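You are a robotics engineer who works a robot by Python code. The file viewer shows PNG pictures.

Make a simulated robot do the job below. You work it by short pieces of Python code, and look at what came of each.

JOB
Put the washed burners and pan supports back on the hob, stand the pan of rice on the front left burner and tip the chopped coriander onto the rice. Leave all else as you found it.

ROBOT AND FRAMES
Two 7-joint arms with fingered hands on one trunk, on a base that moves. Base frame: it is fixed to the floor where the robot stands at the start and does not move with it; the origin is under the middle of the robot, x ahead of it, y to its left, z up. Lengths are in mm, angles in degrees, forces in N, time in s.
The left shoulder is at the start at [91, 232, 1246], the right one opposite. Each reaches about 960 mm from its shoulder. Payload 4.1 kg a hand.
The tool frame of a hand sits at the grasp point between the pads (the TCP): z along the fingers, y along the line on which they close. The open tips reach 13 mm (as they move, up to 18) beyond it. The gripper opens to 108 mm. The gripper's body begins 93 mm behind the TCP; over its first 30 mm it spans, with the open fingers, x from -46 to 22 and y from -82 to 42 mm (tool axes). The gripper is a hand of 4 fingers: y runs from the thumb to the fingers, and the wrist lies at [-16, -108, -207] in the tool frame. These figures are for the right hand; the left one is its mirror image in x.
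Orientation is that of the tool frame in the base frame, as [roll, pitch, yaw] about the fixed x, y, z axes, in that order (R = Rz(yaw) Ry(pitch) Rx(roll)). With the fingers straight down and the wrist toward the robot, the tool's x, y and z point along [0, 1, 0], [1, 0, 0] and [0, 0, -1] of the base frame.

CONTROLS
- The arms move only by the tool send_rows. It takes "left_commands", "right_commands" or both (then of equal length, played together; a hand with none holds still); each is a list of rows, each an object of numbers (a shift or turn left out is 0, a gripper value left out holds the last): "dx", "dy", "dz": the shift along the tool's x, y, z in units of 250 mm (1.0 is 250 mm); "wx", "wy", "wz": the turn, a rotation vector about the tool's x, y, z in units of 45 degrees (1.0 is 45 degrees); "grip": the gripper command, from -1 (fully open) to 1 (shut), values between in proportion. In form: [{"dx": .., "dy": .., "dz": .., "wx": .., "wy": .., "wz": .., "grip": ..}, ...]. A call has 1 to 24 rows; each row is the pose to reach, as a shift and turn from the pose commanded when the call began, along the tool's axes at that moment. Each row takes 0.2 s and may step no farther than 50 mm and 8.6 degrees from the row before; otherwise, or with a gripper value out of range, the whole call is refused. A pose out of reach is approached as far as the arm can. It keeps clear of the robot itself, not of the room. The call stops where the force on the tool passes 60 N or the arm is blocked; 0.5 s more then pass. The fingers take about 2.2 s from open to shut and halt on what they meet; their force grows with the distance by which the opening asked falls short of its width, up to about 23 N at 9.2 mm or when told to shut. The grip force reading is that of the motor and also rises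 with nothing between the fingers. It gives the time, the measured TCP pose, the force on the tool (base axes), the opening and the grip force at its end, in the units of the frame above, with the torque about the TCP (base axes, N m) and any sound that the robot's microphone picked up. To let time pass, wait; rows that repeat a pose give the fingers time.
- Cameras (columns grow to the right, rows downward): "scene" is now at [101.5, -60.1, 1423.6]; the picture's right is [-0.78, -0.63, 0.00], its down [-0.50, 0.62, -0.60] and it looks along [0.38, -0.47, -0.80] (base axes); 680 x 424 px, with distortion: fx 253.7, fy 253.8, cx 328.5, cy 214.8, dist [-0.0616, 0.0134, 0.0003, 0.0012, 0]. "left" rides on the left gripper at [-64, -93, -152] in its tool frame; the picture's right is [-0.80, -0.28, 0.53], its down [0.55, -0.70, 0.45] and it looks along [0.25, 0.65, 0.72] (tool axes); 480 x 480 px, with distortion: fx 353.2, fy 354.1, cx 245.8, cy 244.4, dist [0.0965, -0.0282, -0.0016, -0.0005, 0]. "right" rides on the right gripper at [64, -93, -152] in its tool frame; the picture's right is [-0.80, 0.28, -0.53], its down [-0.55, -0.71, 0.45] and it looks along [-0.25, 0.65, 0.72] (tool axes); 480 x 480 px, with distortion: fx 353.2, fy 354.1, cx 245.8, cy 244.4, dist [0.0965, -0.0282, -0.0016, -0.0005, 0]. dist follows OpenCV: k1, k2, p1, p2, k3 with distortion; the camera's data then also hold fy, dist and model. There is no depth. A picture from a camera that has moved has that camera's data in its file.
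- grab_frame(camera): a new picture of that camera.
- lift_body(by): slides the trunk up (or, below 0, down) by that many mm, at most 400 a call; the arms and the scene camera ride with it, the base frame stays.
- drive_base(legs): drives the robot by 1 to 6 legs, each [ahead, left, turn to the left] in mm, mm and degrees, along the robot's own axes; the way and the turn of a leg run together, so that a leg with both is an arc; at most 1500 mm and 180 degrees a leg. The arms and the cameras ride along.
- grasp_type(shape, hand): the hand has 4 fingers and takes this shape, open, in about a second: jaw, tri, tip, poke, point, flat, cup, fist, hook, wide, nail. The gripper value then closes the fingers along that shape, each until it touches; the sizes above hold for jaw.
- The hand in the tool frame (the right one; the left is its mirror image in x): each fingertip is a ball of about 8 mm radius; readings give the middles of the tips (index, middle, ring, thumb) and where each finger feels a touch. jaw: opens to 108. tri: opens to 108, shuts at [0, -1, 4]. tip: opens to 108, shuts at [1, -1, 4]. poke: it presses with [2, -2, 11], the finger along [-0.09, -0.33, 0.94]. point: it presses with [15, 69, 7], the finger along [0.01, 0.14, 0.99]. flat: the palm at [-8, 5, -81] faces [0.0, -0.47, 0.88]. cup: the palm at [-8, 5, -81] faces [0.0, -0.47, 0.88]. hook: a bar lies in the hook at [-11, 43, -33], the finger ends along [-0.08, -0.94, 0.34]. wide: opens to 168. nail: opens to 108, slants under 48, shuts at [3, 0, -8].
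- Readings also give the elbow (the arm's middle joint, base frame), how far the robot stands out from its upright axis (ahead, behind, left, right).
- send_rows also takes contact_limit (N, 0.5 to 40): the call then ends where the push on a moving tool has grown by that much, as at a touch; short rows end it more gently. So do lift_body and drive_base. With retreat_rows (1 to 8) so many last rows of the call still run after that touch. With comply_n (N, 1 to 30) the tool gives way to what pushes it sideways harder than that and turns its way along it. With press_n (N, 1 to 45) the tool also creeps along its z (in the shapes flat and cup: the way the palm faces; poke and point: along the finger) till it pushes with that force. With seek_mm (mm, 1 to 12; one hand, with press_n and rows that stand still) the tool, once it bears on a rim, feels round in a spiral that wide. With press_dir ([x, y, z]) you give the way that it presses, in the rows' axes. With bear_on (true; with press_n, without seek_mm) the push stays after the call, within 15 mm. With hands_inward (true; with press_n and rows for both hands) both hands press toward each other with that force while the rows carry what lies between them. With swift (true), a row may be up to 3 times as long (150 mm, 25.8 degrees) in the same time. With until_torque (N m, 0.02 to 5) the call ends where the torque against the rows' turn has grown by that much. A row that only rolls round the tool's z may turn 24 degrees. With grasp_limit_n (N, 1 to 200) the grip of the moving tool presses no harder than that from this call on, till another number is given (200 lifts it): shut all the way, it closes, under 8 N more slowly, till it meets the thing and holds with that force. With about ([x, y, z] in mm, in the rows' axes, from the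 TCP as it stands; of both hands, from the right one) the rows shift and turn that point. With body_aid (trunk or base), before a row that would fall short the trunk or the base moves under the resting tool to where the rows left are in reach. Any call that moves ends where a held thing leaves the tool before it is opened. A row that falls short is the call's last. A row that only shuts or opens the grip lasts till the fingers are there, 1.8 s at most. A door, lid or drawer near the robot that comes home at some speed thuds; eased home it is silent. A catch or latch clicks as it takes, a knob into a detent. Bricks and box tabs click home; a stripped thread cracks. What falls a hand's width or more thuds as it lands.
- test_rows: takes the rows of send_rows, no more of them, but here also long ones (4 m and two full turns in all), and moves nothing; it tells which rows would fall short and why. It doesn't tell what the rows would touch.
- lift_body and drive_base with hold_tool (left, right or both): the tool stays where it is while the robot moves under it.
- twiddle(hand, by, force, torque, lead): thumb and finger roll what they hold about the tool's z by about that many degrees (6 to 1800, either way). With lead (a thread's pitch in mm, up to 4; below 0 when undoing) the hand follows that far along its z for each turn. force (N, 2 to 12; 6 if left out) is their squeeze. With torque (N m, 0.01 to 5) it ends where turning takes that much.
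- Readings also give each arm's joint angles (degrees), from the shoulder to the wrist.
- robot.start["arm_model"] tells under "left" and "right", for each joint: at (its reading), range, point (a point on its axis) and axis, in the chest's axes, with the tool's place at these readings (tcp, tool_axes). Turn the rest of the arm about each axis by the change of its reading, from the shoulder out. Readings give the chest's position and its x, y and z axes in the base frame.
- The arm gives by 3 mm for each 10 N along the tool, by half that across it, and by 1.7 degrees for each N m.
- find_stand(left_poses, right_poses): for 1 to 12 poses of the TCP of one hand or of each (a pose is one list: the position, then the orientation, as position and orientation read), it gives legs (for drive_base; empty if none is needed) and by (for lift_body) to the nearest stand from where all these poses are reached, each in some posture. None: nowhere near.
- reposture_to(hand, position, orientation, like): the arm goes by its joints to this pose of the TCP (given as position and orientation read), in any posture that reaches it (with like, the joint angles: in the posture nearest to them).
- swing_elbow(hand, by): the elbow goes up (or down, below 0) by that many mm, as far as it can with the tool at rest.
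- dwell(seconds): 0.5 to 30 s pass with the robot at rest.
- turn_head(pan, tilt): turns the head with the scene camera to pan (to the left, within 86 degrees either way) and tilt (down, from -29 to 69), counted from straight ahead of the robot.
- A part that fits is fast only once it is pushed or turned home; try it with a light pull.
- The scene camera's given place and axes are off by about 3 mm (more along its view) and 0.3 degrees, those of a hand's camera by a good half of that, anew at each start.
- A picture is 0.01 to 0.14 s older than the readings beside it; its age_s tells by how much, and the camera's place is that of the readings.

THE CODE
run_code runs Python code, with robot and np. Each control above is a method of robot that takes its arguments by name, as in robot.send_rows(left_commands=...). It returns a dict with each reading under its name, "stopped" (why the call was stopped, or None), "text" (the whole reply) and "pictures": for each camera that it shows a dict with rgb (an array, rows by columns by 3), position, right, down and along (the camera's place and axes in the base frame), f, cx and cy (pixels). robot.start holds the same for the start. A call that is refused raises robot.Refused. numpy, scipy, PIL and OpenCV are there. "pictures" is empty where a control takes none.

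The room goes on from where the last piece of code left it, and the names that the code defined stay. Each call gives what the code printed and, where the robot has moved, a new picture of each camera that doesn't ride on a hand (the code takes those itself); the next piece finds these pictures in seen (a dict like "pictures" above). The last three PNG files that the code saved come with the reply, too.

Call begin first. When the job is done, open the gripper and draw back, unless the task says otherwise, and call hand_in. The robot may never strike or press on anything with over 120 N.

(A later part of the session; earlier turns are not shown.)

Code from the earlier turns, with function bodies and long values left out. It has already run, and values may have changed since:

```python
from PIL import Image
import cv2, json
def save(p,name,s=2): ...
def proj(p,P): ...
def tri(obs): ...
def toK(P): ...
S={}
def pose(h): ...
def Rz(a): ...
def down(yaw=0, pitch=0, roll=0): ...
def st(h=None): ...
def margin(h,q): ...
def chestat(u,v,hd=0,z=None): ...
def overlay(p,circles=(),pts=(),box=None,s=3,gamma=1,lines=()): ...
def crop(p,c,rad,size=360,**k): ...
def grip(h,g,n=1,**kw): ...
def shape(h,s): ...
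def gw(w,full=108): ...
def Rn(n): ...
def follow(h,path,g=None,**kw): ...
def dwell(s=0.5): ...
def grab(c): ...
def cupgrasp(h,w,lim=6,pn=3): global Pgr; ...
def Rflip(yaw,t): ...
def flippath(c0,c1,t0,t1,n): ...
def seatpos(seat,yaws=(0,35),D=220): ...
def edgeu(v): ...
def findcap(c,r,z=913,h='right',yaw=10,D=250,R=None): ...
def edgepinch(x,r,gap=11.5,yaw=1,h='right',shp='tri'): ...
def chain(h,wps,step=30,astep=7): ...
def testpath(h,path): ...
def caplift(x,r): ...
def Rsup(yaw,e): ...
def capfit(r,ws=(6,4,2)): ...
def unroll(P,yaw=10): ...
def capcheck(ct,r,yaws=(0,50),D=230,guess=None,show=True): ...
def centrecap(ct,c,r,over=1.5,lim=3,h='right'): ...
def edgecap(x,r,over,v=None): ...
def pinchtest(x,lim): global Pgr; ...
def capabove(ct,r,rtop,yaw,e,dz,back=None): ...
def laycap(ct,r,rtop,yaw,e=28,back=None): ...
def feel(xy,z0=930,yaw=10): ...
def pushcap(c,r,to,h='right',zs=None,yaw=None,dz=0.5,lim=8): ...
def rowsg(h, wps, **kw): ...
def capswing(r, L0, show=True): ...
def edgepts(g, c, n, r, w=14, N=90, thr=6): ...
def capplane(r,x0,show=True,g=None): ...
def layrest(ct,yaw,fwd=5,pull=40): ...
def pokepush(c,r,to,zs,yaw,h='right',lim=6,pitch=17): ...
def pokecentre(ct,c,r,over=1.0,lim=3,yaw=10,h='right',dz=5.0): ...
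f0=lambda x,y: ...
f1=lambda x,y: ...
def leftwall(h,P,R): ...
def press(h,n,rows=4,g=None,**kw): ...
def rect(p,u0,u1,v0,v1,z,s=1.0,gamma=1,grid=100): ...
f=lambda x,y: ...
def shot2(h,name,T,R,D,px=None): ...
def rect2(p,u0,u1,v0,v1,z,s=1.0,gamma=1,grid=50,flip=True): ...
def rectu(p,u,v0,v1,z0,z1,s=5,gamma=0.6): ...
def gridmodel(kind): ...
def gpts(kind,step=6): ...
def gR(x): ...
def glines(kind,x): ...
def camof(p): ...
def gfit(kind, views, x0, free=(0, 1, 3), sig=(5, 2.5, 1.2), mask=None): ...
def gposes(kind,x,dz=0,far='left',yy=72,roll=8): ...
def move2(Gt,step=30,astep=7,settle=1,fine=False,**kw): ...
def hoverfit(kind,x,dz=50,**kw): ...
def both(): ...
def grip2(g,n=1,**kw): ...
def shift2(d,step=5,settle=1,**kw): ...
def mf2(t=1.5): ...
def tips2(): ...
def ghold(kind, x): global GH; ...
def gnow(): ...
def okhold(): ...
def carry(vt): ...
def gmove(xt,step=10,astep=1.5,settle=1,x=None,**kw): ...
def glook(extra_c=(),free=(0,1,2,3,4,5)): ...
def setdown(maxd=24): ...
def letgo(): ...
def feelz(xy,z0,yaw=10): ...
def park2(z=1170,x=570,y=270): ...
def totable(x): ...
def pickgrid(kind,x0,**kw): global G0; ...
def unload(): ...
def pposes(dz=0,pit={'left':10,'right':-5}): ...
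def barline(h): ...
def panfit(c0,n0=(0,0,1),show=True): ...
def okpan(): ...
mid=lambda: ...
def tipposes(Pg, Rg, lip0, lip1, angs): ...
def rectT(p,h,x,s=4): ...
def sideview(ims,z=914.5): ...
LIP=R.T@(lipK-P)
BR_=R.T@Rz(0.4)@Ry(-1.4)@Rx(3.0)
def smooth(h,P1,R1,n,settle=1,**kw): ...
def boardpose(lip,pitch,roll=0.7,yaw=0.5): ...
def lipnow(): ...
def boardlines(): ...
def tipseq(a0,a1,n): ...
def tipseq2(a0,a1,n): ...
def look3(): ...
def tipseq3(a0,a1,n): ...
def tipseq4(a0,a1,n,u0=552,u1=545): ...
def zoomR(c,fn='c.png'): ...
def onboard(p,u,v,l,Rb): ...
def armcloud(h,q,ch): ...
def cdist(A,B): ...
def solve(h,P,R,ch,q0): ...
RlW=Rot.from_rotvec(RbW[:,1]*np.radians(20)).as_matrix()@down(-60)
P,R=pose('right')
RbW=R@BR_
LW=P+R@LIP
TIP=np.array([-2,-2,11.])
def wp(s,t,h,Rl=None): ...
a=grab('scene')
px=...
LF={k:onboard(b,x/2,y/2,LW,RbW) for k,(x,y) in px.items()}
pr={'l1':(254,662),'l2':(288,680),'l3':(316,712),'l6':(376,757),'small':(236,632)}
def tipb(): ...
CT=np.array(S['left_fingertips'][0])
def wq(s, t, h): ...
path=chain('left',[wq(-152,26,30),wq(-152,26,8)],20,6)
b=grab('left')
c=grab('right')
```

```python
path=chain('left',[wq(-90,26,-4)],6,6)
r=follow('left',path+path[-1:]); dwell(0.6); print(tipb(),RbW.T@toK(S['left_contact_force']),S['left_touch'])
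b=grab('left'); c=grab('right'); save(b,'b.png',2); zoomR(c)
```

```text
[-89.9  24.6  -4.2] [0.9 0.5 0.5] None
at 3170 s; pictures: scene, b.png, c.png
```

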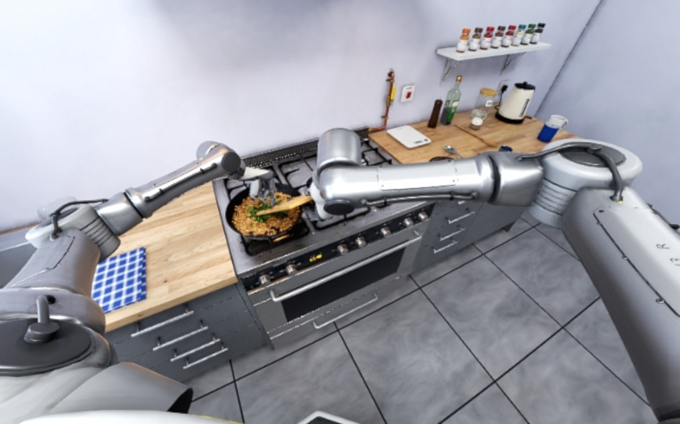

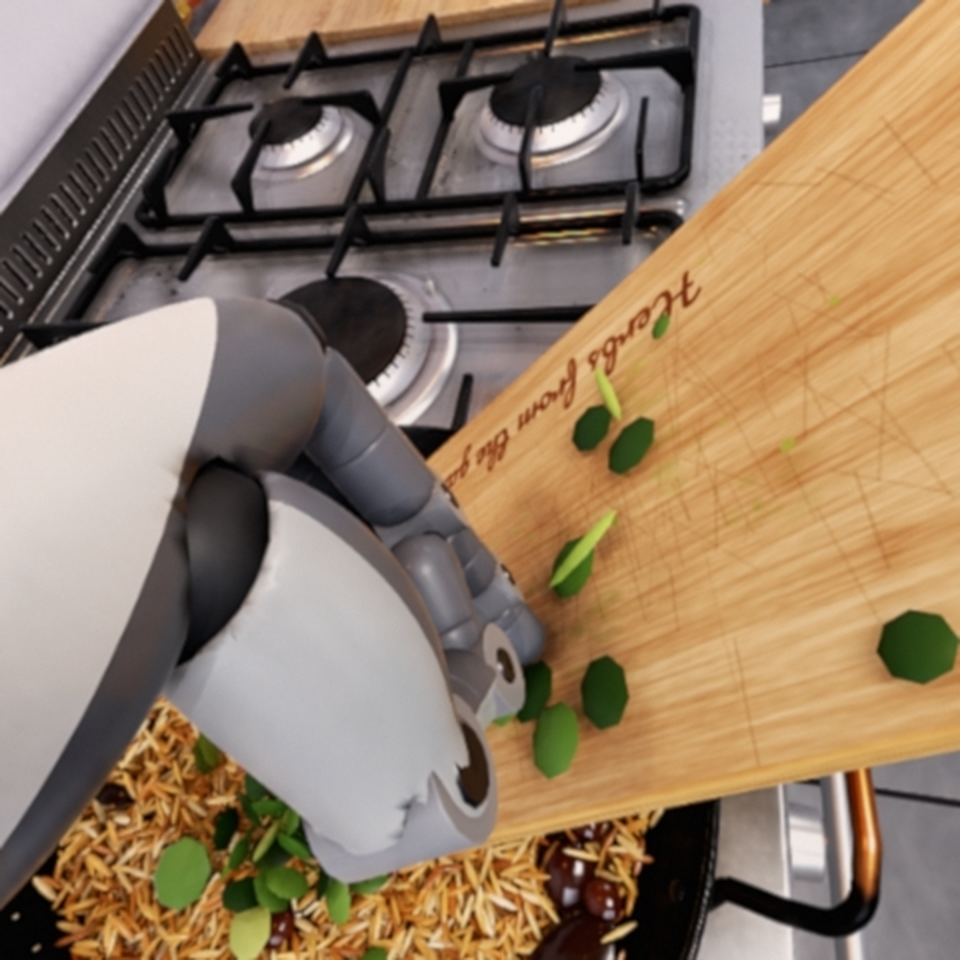

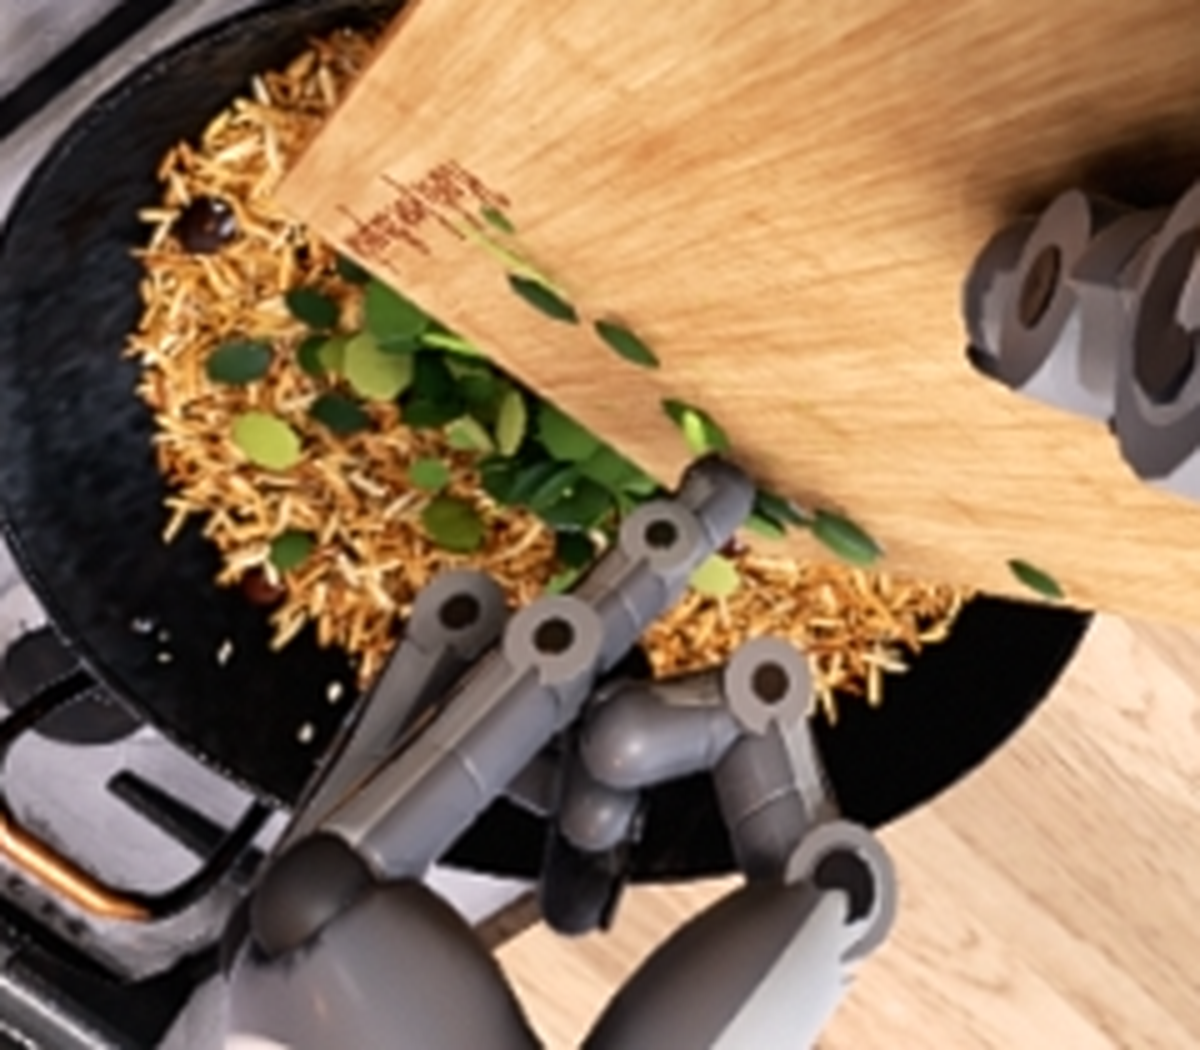

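```python
path=chain('left',[wq(-92,26,15),wq(-60,60,90)],20,6); r=follow('left',path+path[-1:])
qr1=S['right_joint angles']; ql1=S['left_joint angles']
for bu,bv,hd,psi,pit in [(-280,-880,-40,15,40),(-280,-880,-40,15,25),(-260,-920,-40,15,25),(-260,-920,-45,15,18),(-240,-920,-45,20,30)]:
    ch=chestat(bu,bv,hd,1434)
    lip=np.array([561,-1029.5,1022])-Rz(psi)@[15,5,0]
    P,R=boardpose(lip,pit,0,psi); Rb=R@BR_
    qr,ok=solve('right',P,R,ch,qr1); A=armcloud('right',qr,ch)
    print((bu,bv,hd,psi,pit),'right',ok,round(margin('right',qr)),np.round(qr).astype(int).tolist())
    for phi in (0,-15,-30):
        Rl=Rb@down(phi,-6)
        m=99;d=999
        for s_,t_ in [(-185,60),(-165,-45),(8,-45),(8,55)]:
            Pl=lip+Rb@[s_,t_,8]-Rl@[0,20,4]
            ql,okl=solve('left',Pl,Rl,ch,ql1); m=min(m,margin('left',ql) if okl else -1); d=min(d,cdist(A,armcloud('left',ql,ch)))
        print('     ',phi,'m',round(m),'d',round(d),np.round(ql).astype(int).tolist())
```

```text
(-280, -880, -40, 15, 40) right True 41 [93, 21, -88, 103, 69, -59, -130]
      0 m -1 d 78 [57, 50, -56, 49, 85, -84, 62]
      -15 m -1 d 64 [53, 52, -51, 53, 87, -79, 48]
      -30 m -1 d 84 [51, 53, -46, 52, 90, -77, 31]
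(-280, -880, -40, 15, 25) right True 32 [76, 26, -94, 112, 32, -52, -115]
      0 m 27 d 78 [51, 56, -56, 73, 69, -79, 80]
      -15 m 28 d 81 [47, 59, -52, 76, 71, -73, 66]
      -30 m 27 d 84 [44, 60, -48, 76, 75, -67, 48]
(-260, -920, -40, 15, 25) right True 28 [76, 23, -95, 116, 29, -58, -110]
      0 m 22 d 78 [45, 63, -54, 83, 70, -79, 83]
      -15 m 21 d 81 [41, 65, -50, 85, 71, -72, 68]
      -30 m 20 d 84 [38, 66, -46, 84, 75, -66, 50]
(-260, -920, -45, 15, 18) right True 34 [68, 19, -97, 110, 14, -52, -110]
      0 m 15 d 78 [36, 70, -49, 93, 62, -77, 91]
      -15 m 14 d 81 [31, 72, -46, 95, 63, -69, 76]
      -30 m 14 d 84 [28, 73, -43, 94, 67, -61, 59]
(-240, -920, -45, 20, 30) right True 31 [85, 22, -94, 113, 45, -51, -122]
      0 m 20 d 78 [38, 71, -50, 89, 77, -77, 89]
      -15 m 18 d 81 [33, 72, -45, 91, 77, -70, 75]
      -30 m 17 d 84 [29, 73, -41, 91, 81, -63, 57]
at 3172 s; pictures: scene
```

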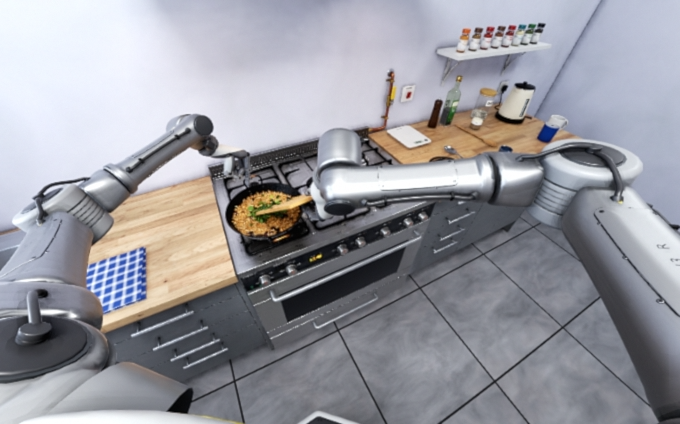

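```python
path=chain('left',[wq(-50,90,130)],20,6); follow('left',path+path[-1:])
shape('left','jaw'); grip('left',gw(36)); dwell(); print(S['left_fingertips'],S['left_grip_width'])
LIPW=np.array([561,-1029.5,1020])-Rz(15)@[15,0,0]
l0=lipnow()
p=[boardpose(l0+(LIPW-l0)*s,40-13*s,1-2*s,15) for s in np.linspace(0,1,11)[1:]]
print(testpath('right',p)); follow('right',p+p[-1:]); dwell()
P,R=pose('right'); RbW=R@BR_; LW=P+R@LIP; print(LW)
TP=np.array(S['left_fingertips']); 
for roll in (-8,-6,-4,0,4,6,8):
    Rl=down(0,-8,roll); print(roll,np.round((TP@Rl.T),1).tolist())
```

```text
[[-7.5, 25.2, 5.2], [10.5, 26.2, 3.2], [26.9, 26.1, 0.3], [2.3, -25.9, 3.2]] 35.2
True
[  545.9 -1031.6  1020.7]
-8 [[24.2, -8.6, -7.5], [25.5, 9.4, -8.2], [25.8, 26.1, -7.6], [-26.1, 2.3, 0.1]]
-6 [[24.2, -8.4, -7.8], [25.5, 9.7, -7.9], [25.8, 26.3, -6.7], [-26.1, 2.3, 0.2]]
-4 [[24.2, -8.1, -8.1], [25.5, 10.0, -7.5], [25.8, 26.6, -5.8], [-26.1, 2.3, 0.3]]
0 [[24.2, -7.5, -8.7], [25.5, 10.5, -6.8], [25.8, 26.9, -3.9], [-26.1, 2.3, 0.4]]
4 [[24.2, -6.9, -9.2], [25.5, 10.9, -6.1], [25.8, 27.1, -2.0], [-26.1, 2.3, 0.6]]
6 [[24.2, -6.6, -9.4], [25.5, 11.2, -5.7], [25.8, 27.2, -1.1], [-26.1, 2.2, 0.7]]
8 [[24.2, -6.2, -9.6], [25.5, 11.3, -5.3], [25.8, 27.2, -0.1], [-26.1, 2.2, 0.8]]
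at 3180 s; pictures: scene
```

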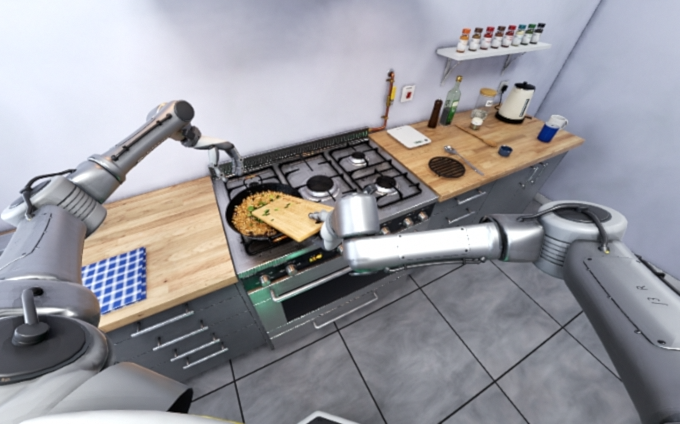

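```python
RlW=RbW@down(0,-7,-5.7); CT=TP[1].copy()
def tipb():
    P,R=pose('left'); C=P+np.array(S['left_fingertips'])@R.T; return (C-LW)@RbW-[0,0,8]
path=chain('left',[wq(-40,70,110),wq(-40,20,70)],25,6); print(testpath('left',path))
r=follow('left',path+path[-1:]); dwell(); st(); print(tipb())
def leaves(b,h0=-1.0,fn='b.png'):
    s=np.arange(-230,40,0.25); t=np.arange(95,-100,-0.25); SS,TT=np.meshgrid(s,t)
    X=LW+np.stack([SS,TT,h0+0.04*TT],-1).reshape(-1,3)@RbW.T
    uv=proj(b,X).reshape(len(t),len(s),2).astype(np.float32)
    im=cv2.remap(b['rgb'],uv[...,0],uv[...,1],cv2.INTER_CUBIC)
    for x in range(-200,40,50): i=int((x+230)*4); im[:,i]=(0,255,255); cv2.putText(im,str(x),(i+2,14),0,0.5,(0,0,255),1)
    for y in range(-75,76,25): i=int((95-y)*4); im[i,::3]=(0,255,255); cv2.putText(im,str(y),(2,i-2),0,0.5,(0,0,255),1)
    Image.fromarray(im).save(fn); return im
b=grab('left'); c=grab('right'); leaves(b); save(b,'a.png',1.6); zoomR(c)
```

```text
True
left P [  524.3 -1024.7  1125.8] z [-0.51, -0.25, -0.83] y [0.8, 0.21, -0.56] F [-0.3 -0.3  0. ] w 35.2 gf 0.0 q [53, 59, -48, 80, 74, -85, 86] elb [309, -707, 1355]
right P [  282.6 -1111.5  1156.5] z [0.92, 0.27, -0.27] y [-0.24, -0.14, -0.96] F [-0.5  0.7 -3.1] w 6.7 gf 23.1 q [74, 25, -88, 113, 37, -59, -121] elb [-113, -1397, 1353]
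base [-279.6 -880.2  -39.9] chest z 1431.5 out [766.0, 289.0, 592.0, 351.0] t 3184.8
[[-40.3   2.7  69.8]
 [-39.1  20.8  70. ]
 [-38.8  37.4  71.3]
 [-90.8  13.3  76.9]]
at 3185 s; pictures: scene, b.png, a.png, c.png
```

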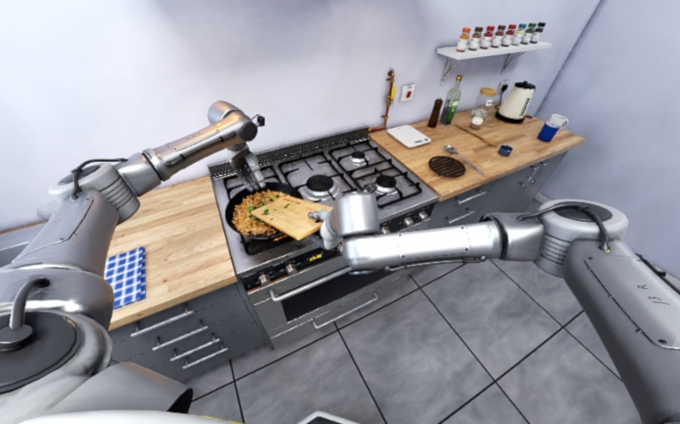

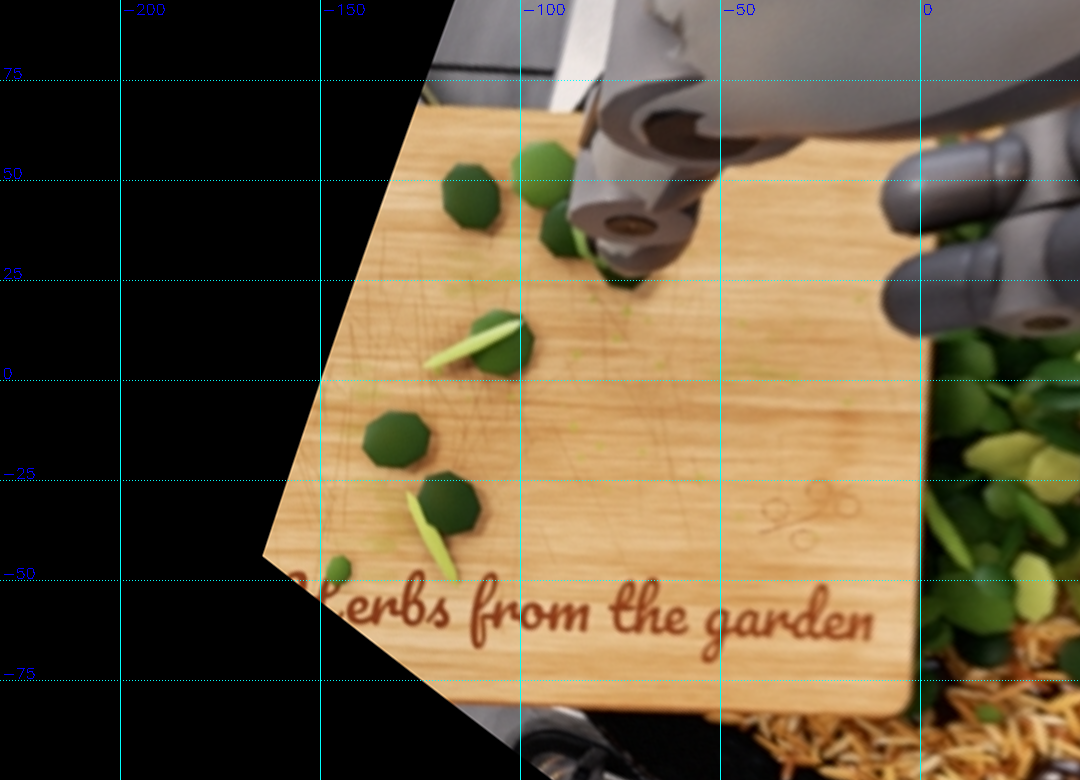

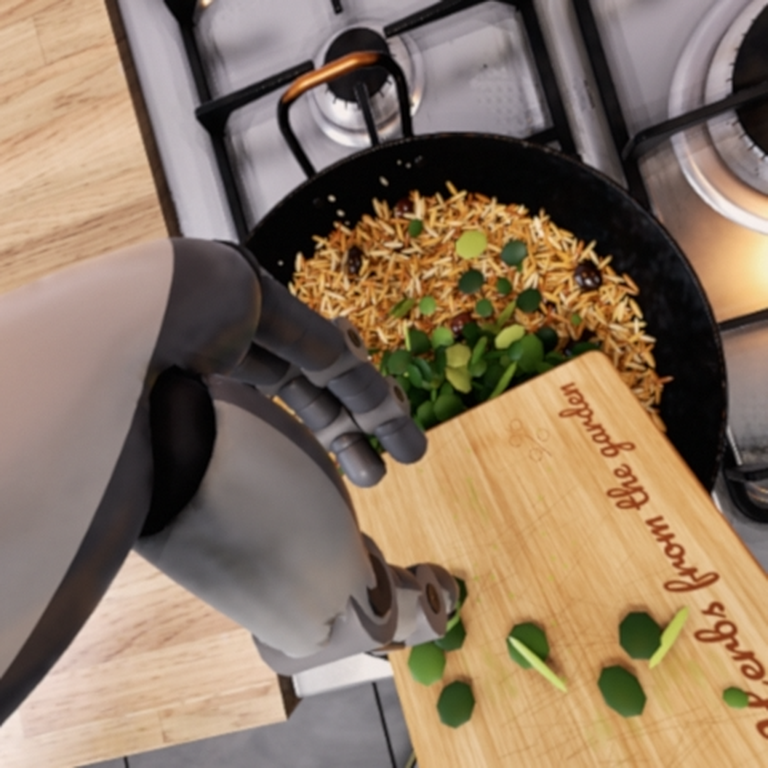

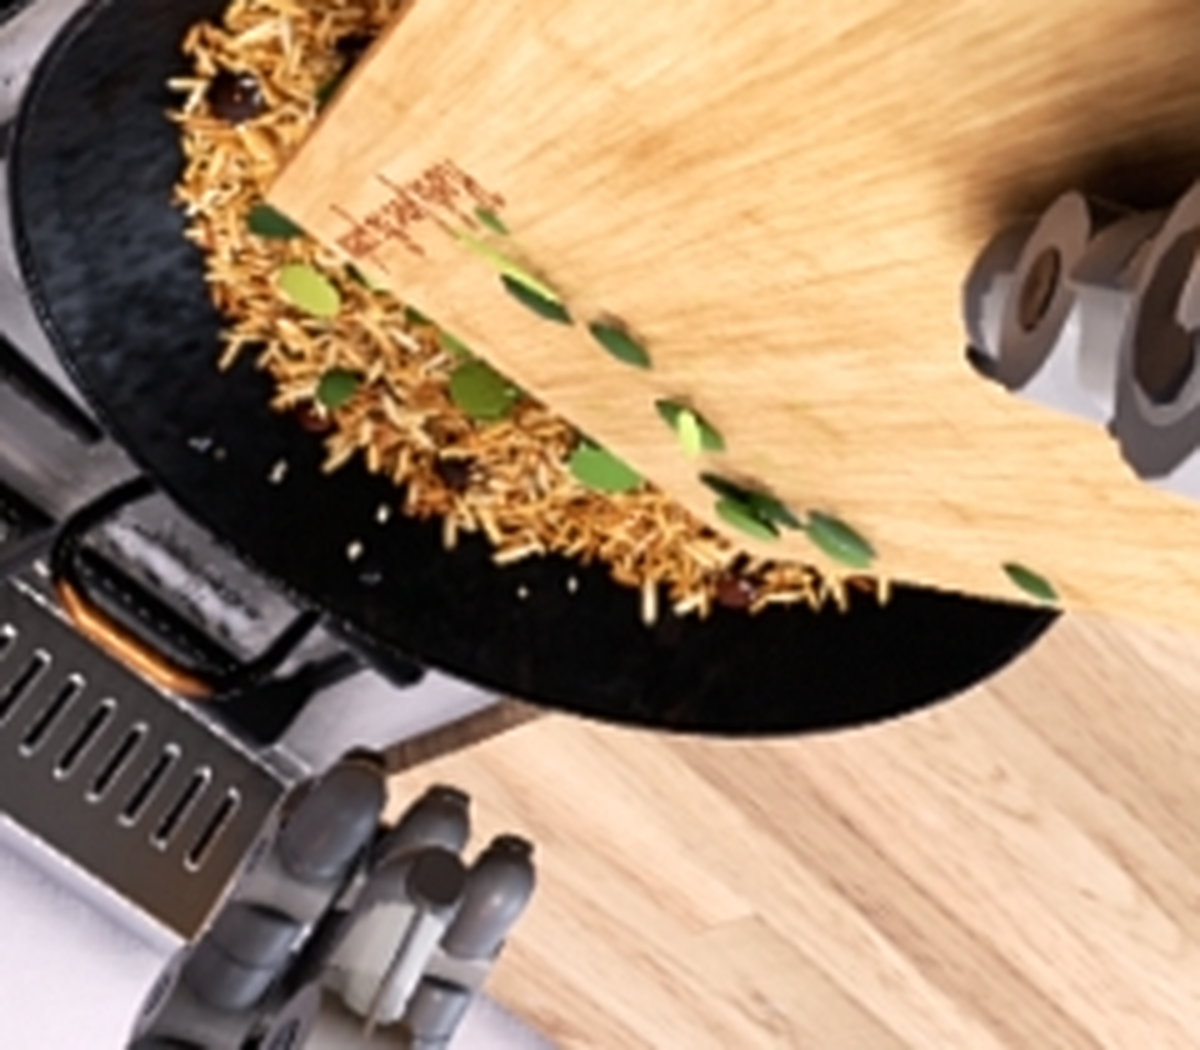

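```python
def touching(): return S['left_touch'] is not None and any(x is not None for x in S['left_touch'])
def land(s,t,h0=0):
    path=chain('left',[wq(s,t,22),wq(s,t,h0+5)],20,6); 
    follow('left',path+path[-1:])
    h=h0+2
    while h>-14:
        h-=1.5; follow('left',[wq(s,t,h)]*2)
        if touching(): break
    print('land',h,tipb()[:,2].round(1),[x is not None for x in S['left_touch']] if touching() else None)
    return h
def sweep(pts,h,step=7,deep=1.5):
    for s,t in pts:
        path=chain('left',[wq(s,t,h-deep)],step,6); follow('left',path+path[-1:])
        print((s,t),round(h-deep,1),tipb()[1].round(1),[int(x is not None) for x in S['left_touch']] if touching() else None,(RbW.T@toK(S['left_contact_force'])).round(1))
        if not touching(): h-=1.5
    return h
h=land(-163,-31,-2)
h=sweep([(-130,-31),(-95,-30),(-60,-28)],h)
b=grab('left'); c=grab('right'); leaves(b,-2); zoomR(c)
```

```text
land -6.0 [-5.5 -5.4 -4.2  1.9] [False, True, False, False]
(-130, -31) -7.5 [-129.4  -31.5   -8.5] [0, 1, 0, 0] [-0.5 -0.6  0.4]
(-95, -30) -7.5 [-96.5 -29.1  -8.7] [0, 1, 0, 0] [ 1.1 -0.5  0.6]
(-60, -28) -7.5 [-60.3 -29.7  -9. ] [0, 1, 0, 0] [ 0.1 -1.1  0.2]
at 3197 s; pictures: scene, b.png, c.png
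```

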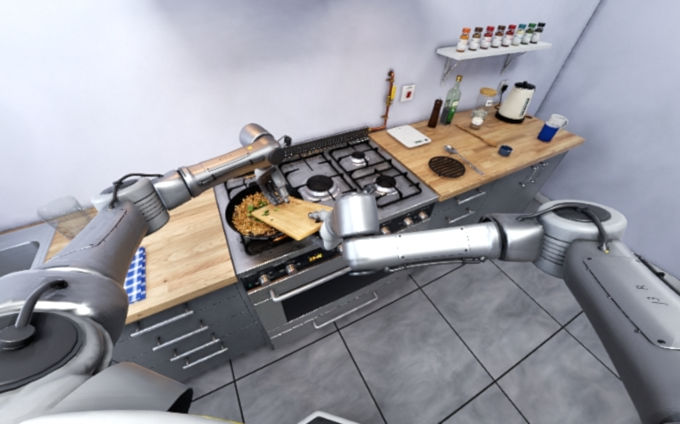

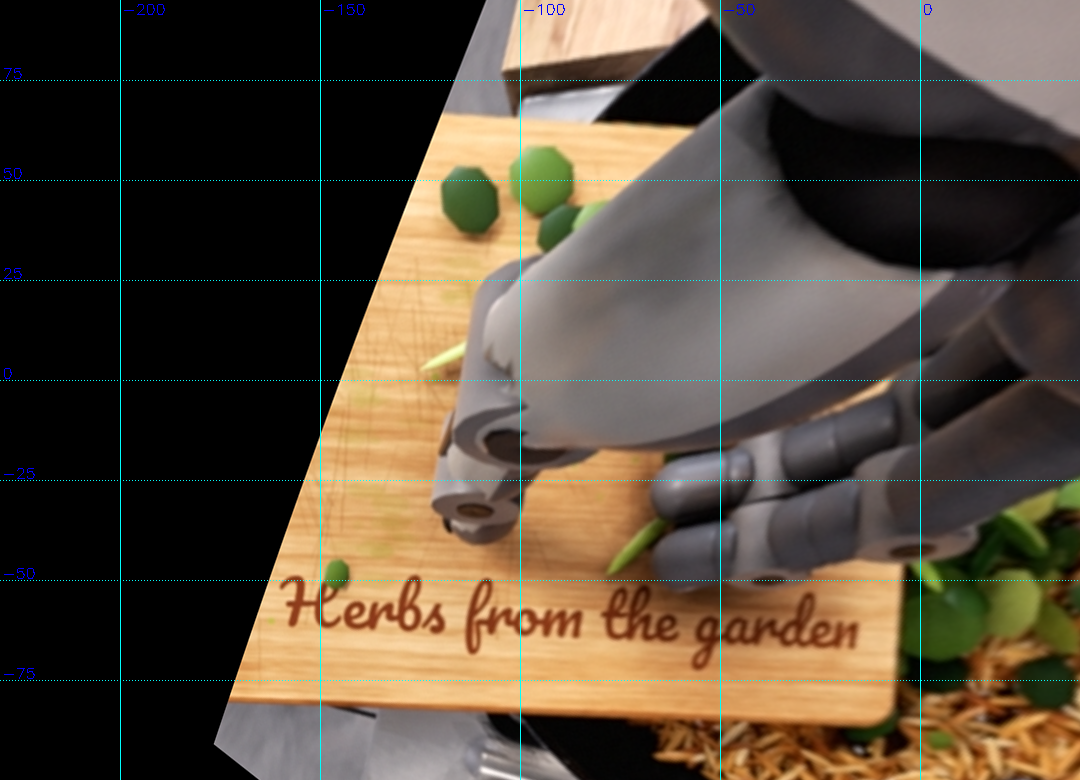

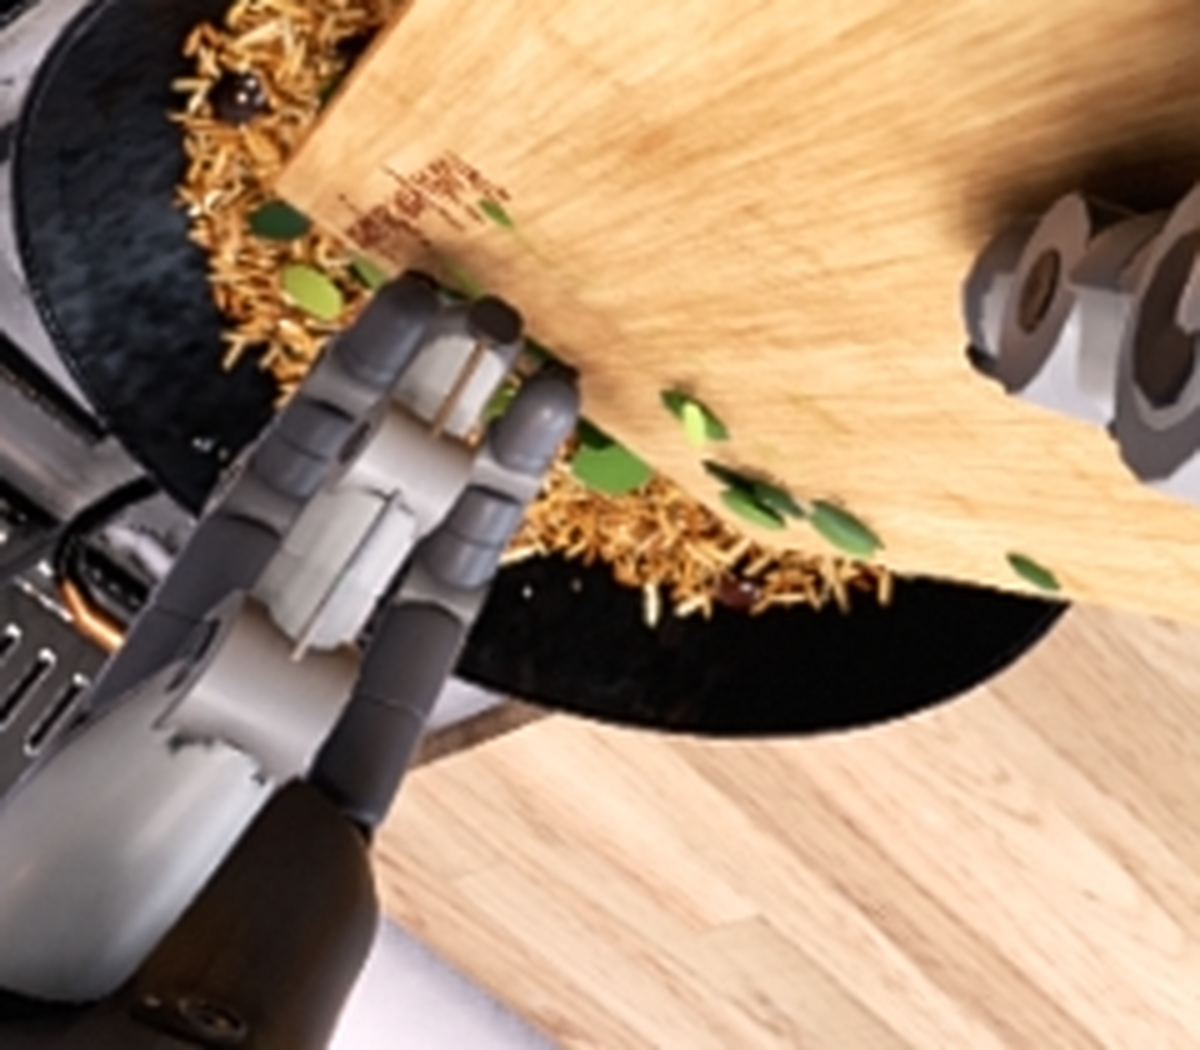

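```python
h=sweep([(-30,-26),(4,-24)],h)
path=chain('left',[wq(10,-24,-6),wq(10,-24,20),wq(-70,-5,60)],15,6); follow('left',path+path[-1:]); dwell()
b=grab('left'); leaves(b,-3,'a.png')
h=land(-182,53,-1)
h=sweep([(-160,52),(-135,46),(-105,42),(-70,38)],h)
b=grab('left'); c=grab('right'); leaves(b,-3); zoomR(c)
```

```text
(-30, -26) -7.5 [-30.7 -26.5  -7.2] None [-0.1  0.1  0.9]
(4, -24) -9.0 [  4.3 -24.9  -9.5] None [ 0.6  0.6 -0.3]
land -0.5 [ 0.3 -0.8  1.6  7.5] [False, True, False, False]
(-160, 52) -2.0 [-161.9   50.9   -3.4] [0, 1, 0, 0] [-0.3  0.   1.5]
(-135, 46) -2.0 [-135.8   44.4   -2.9] [0, 1, 0, 0] [-1.   1.1  0.9]
(-105, 42) -2.0 [-103.3   38.5   -2.9] [0, 1, 0, 0] [ 0.2 -0.5  1.3]
(-70, 38) -2.0 [-71.   36.   -3.3] [0, 1, 0, 0] [-0.2 -0.2  0.3]
at 3215 s; pictures: scene, a.png, b.png, c.png
```

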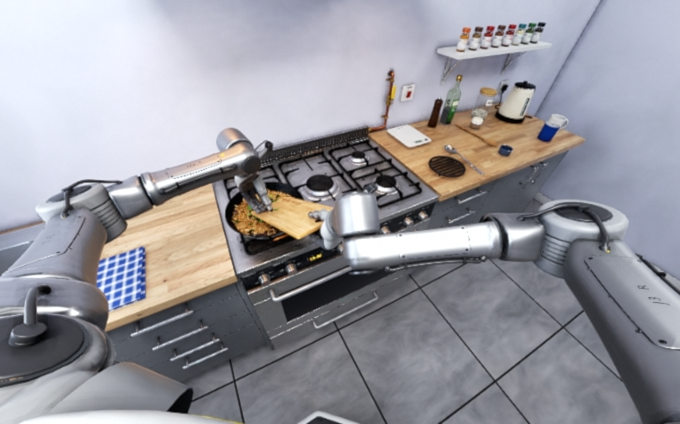

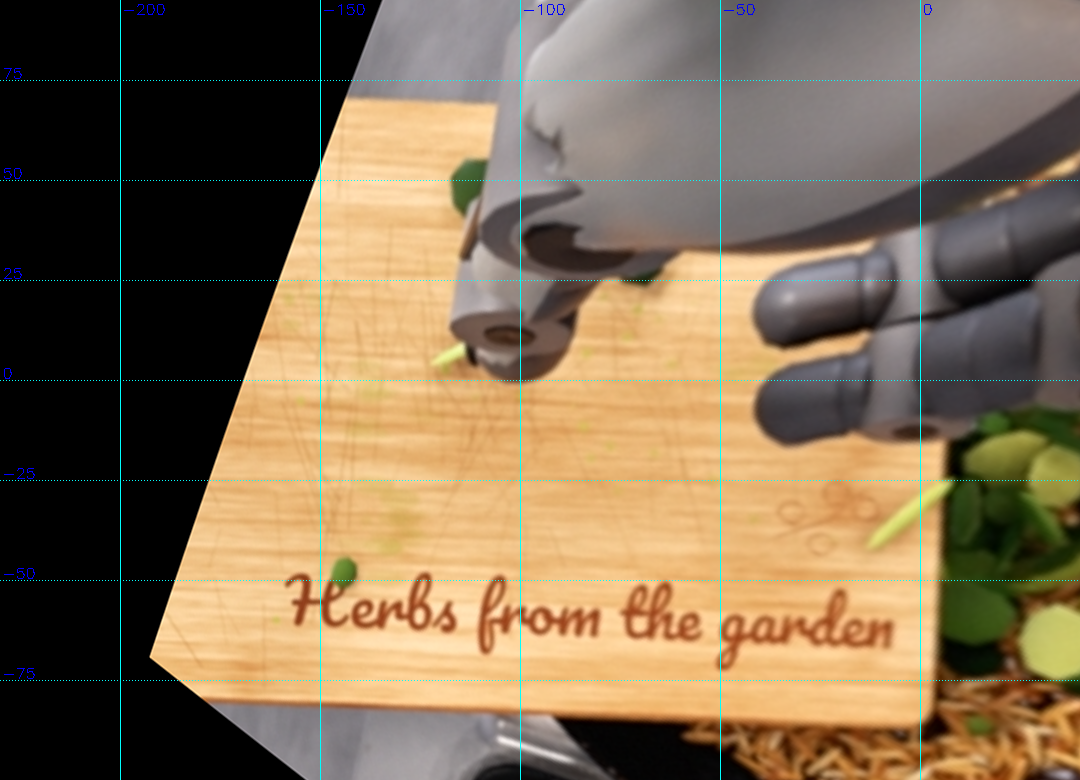

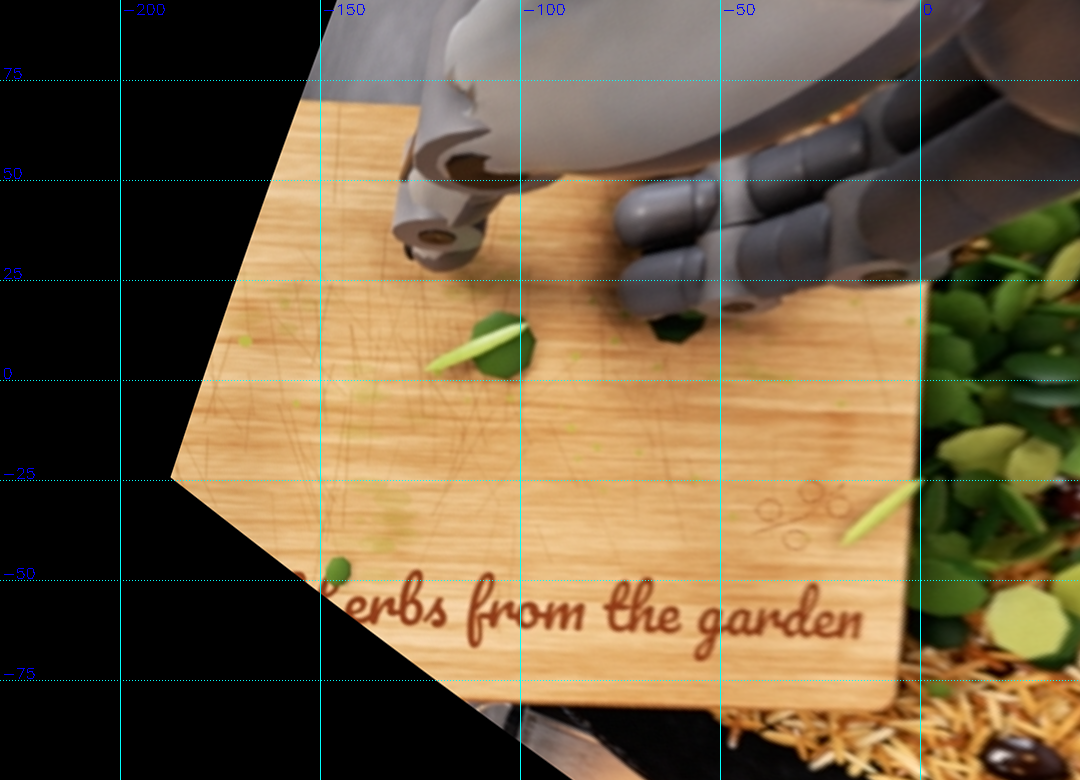

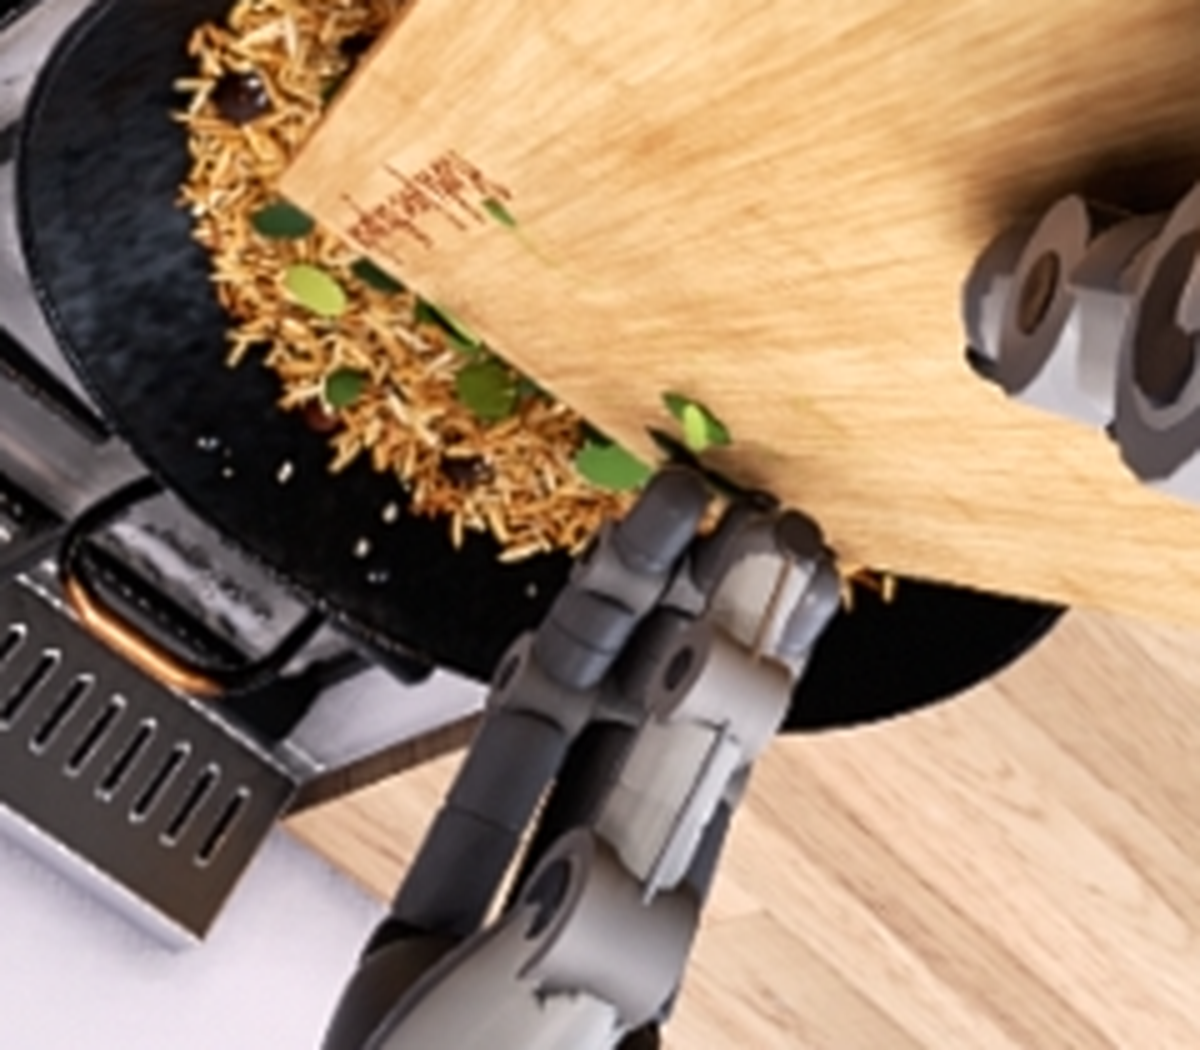

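```python
h=sweep([(-35,35),(10,33)],h,deep=2.5)
path=chain('left',[wq(14,33,-2),wq(14,33,20),wq(-30,60,80)],15,6); follow('left',path+path[-1:]); dwell()
b=grab('left'); leaves(b,-2,'a.png'); save(b,'b.png',2); c=grab('right'); zoomR(c)
```

```text
(-35, 35) -3.0 [-35.2  33.2  -5. ] [0, 1, 0, 0] [-0.9 -0.1 -0.1]
(10, 33) -3.0 [ 7.5 31.8 -3.1] None [-0.   0.   0.3]
at 3223 s; pictures: scene, a.png, b.png, c.png
```

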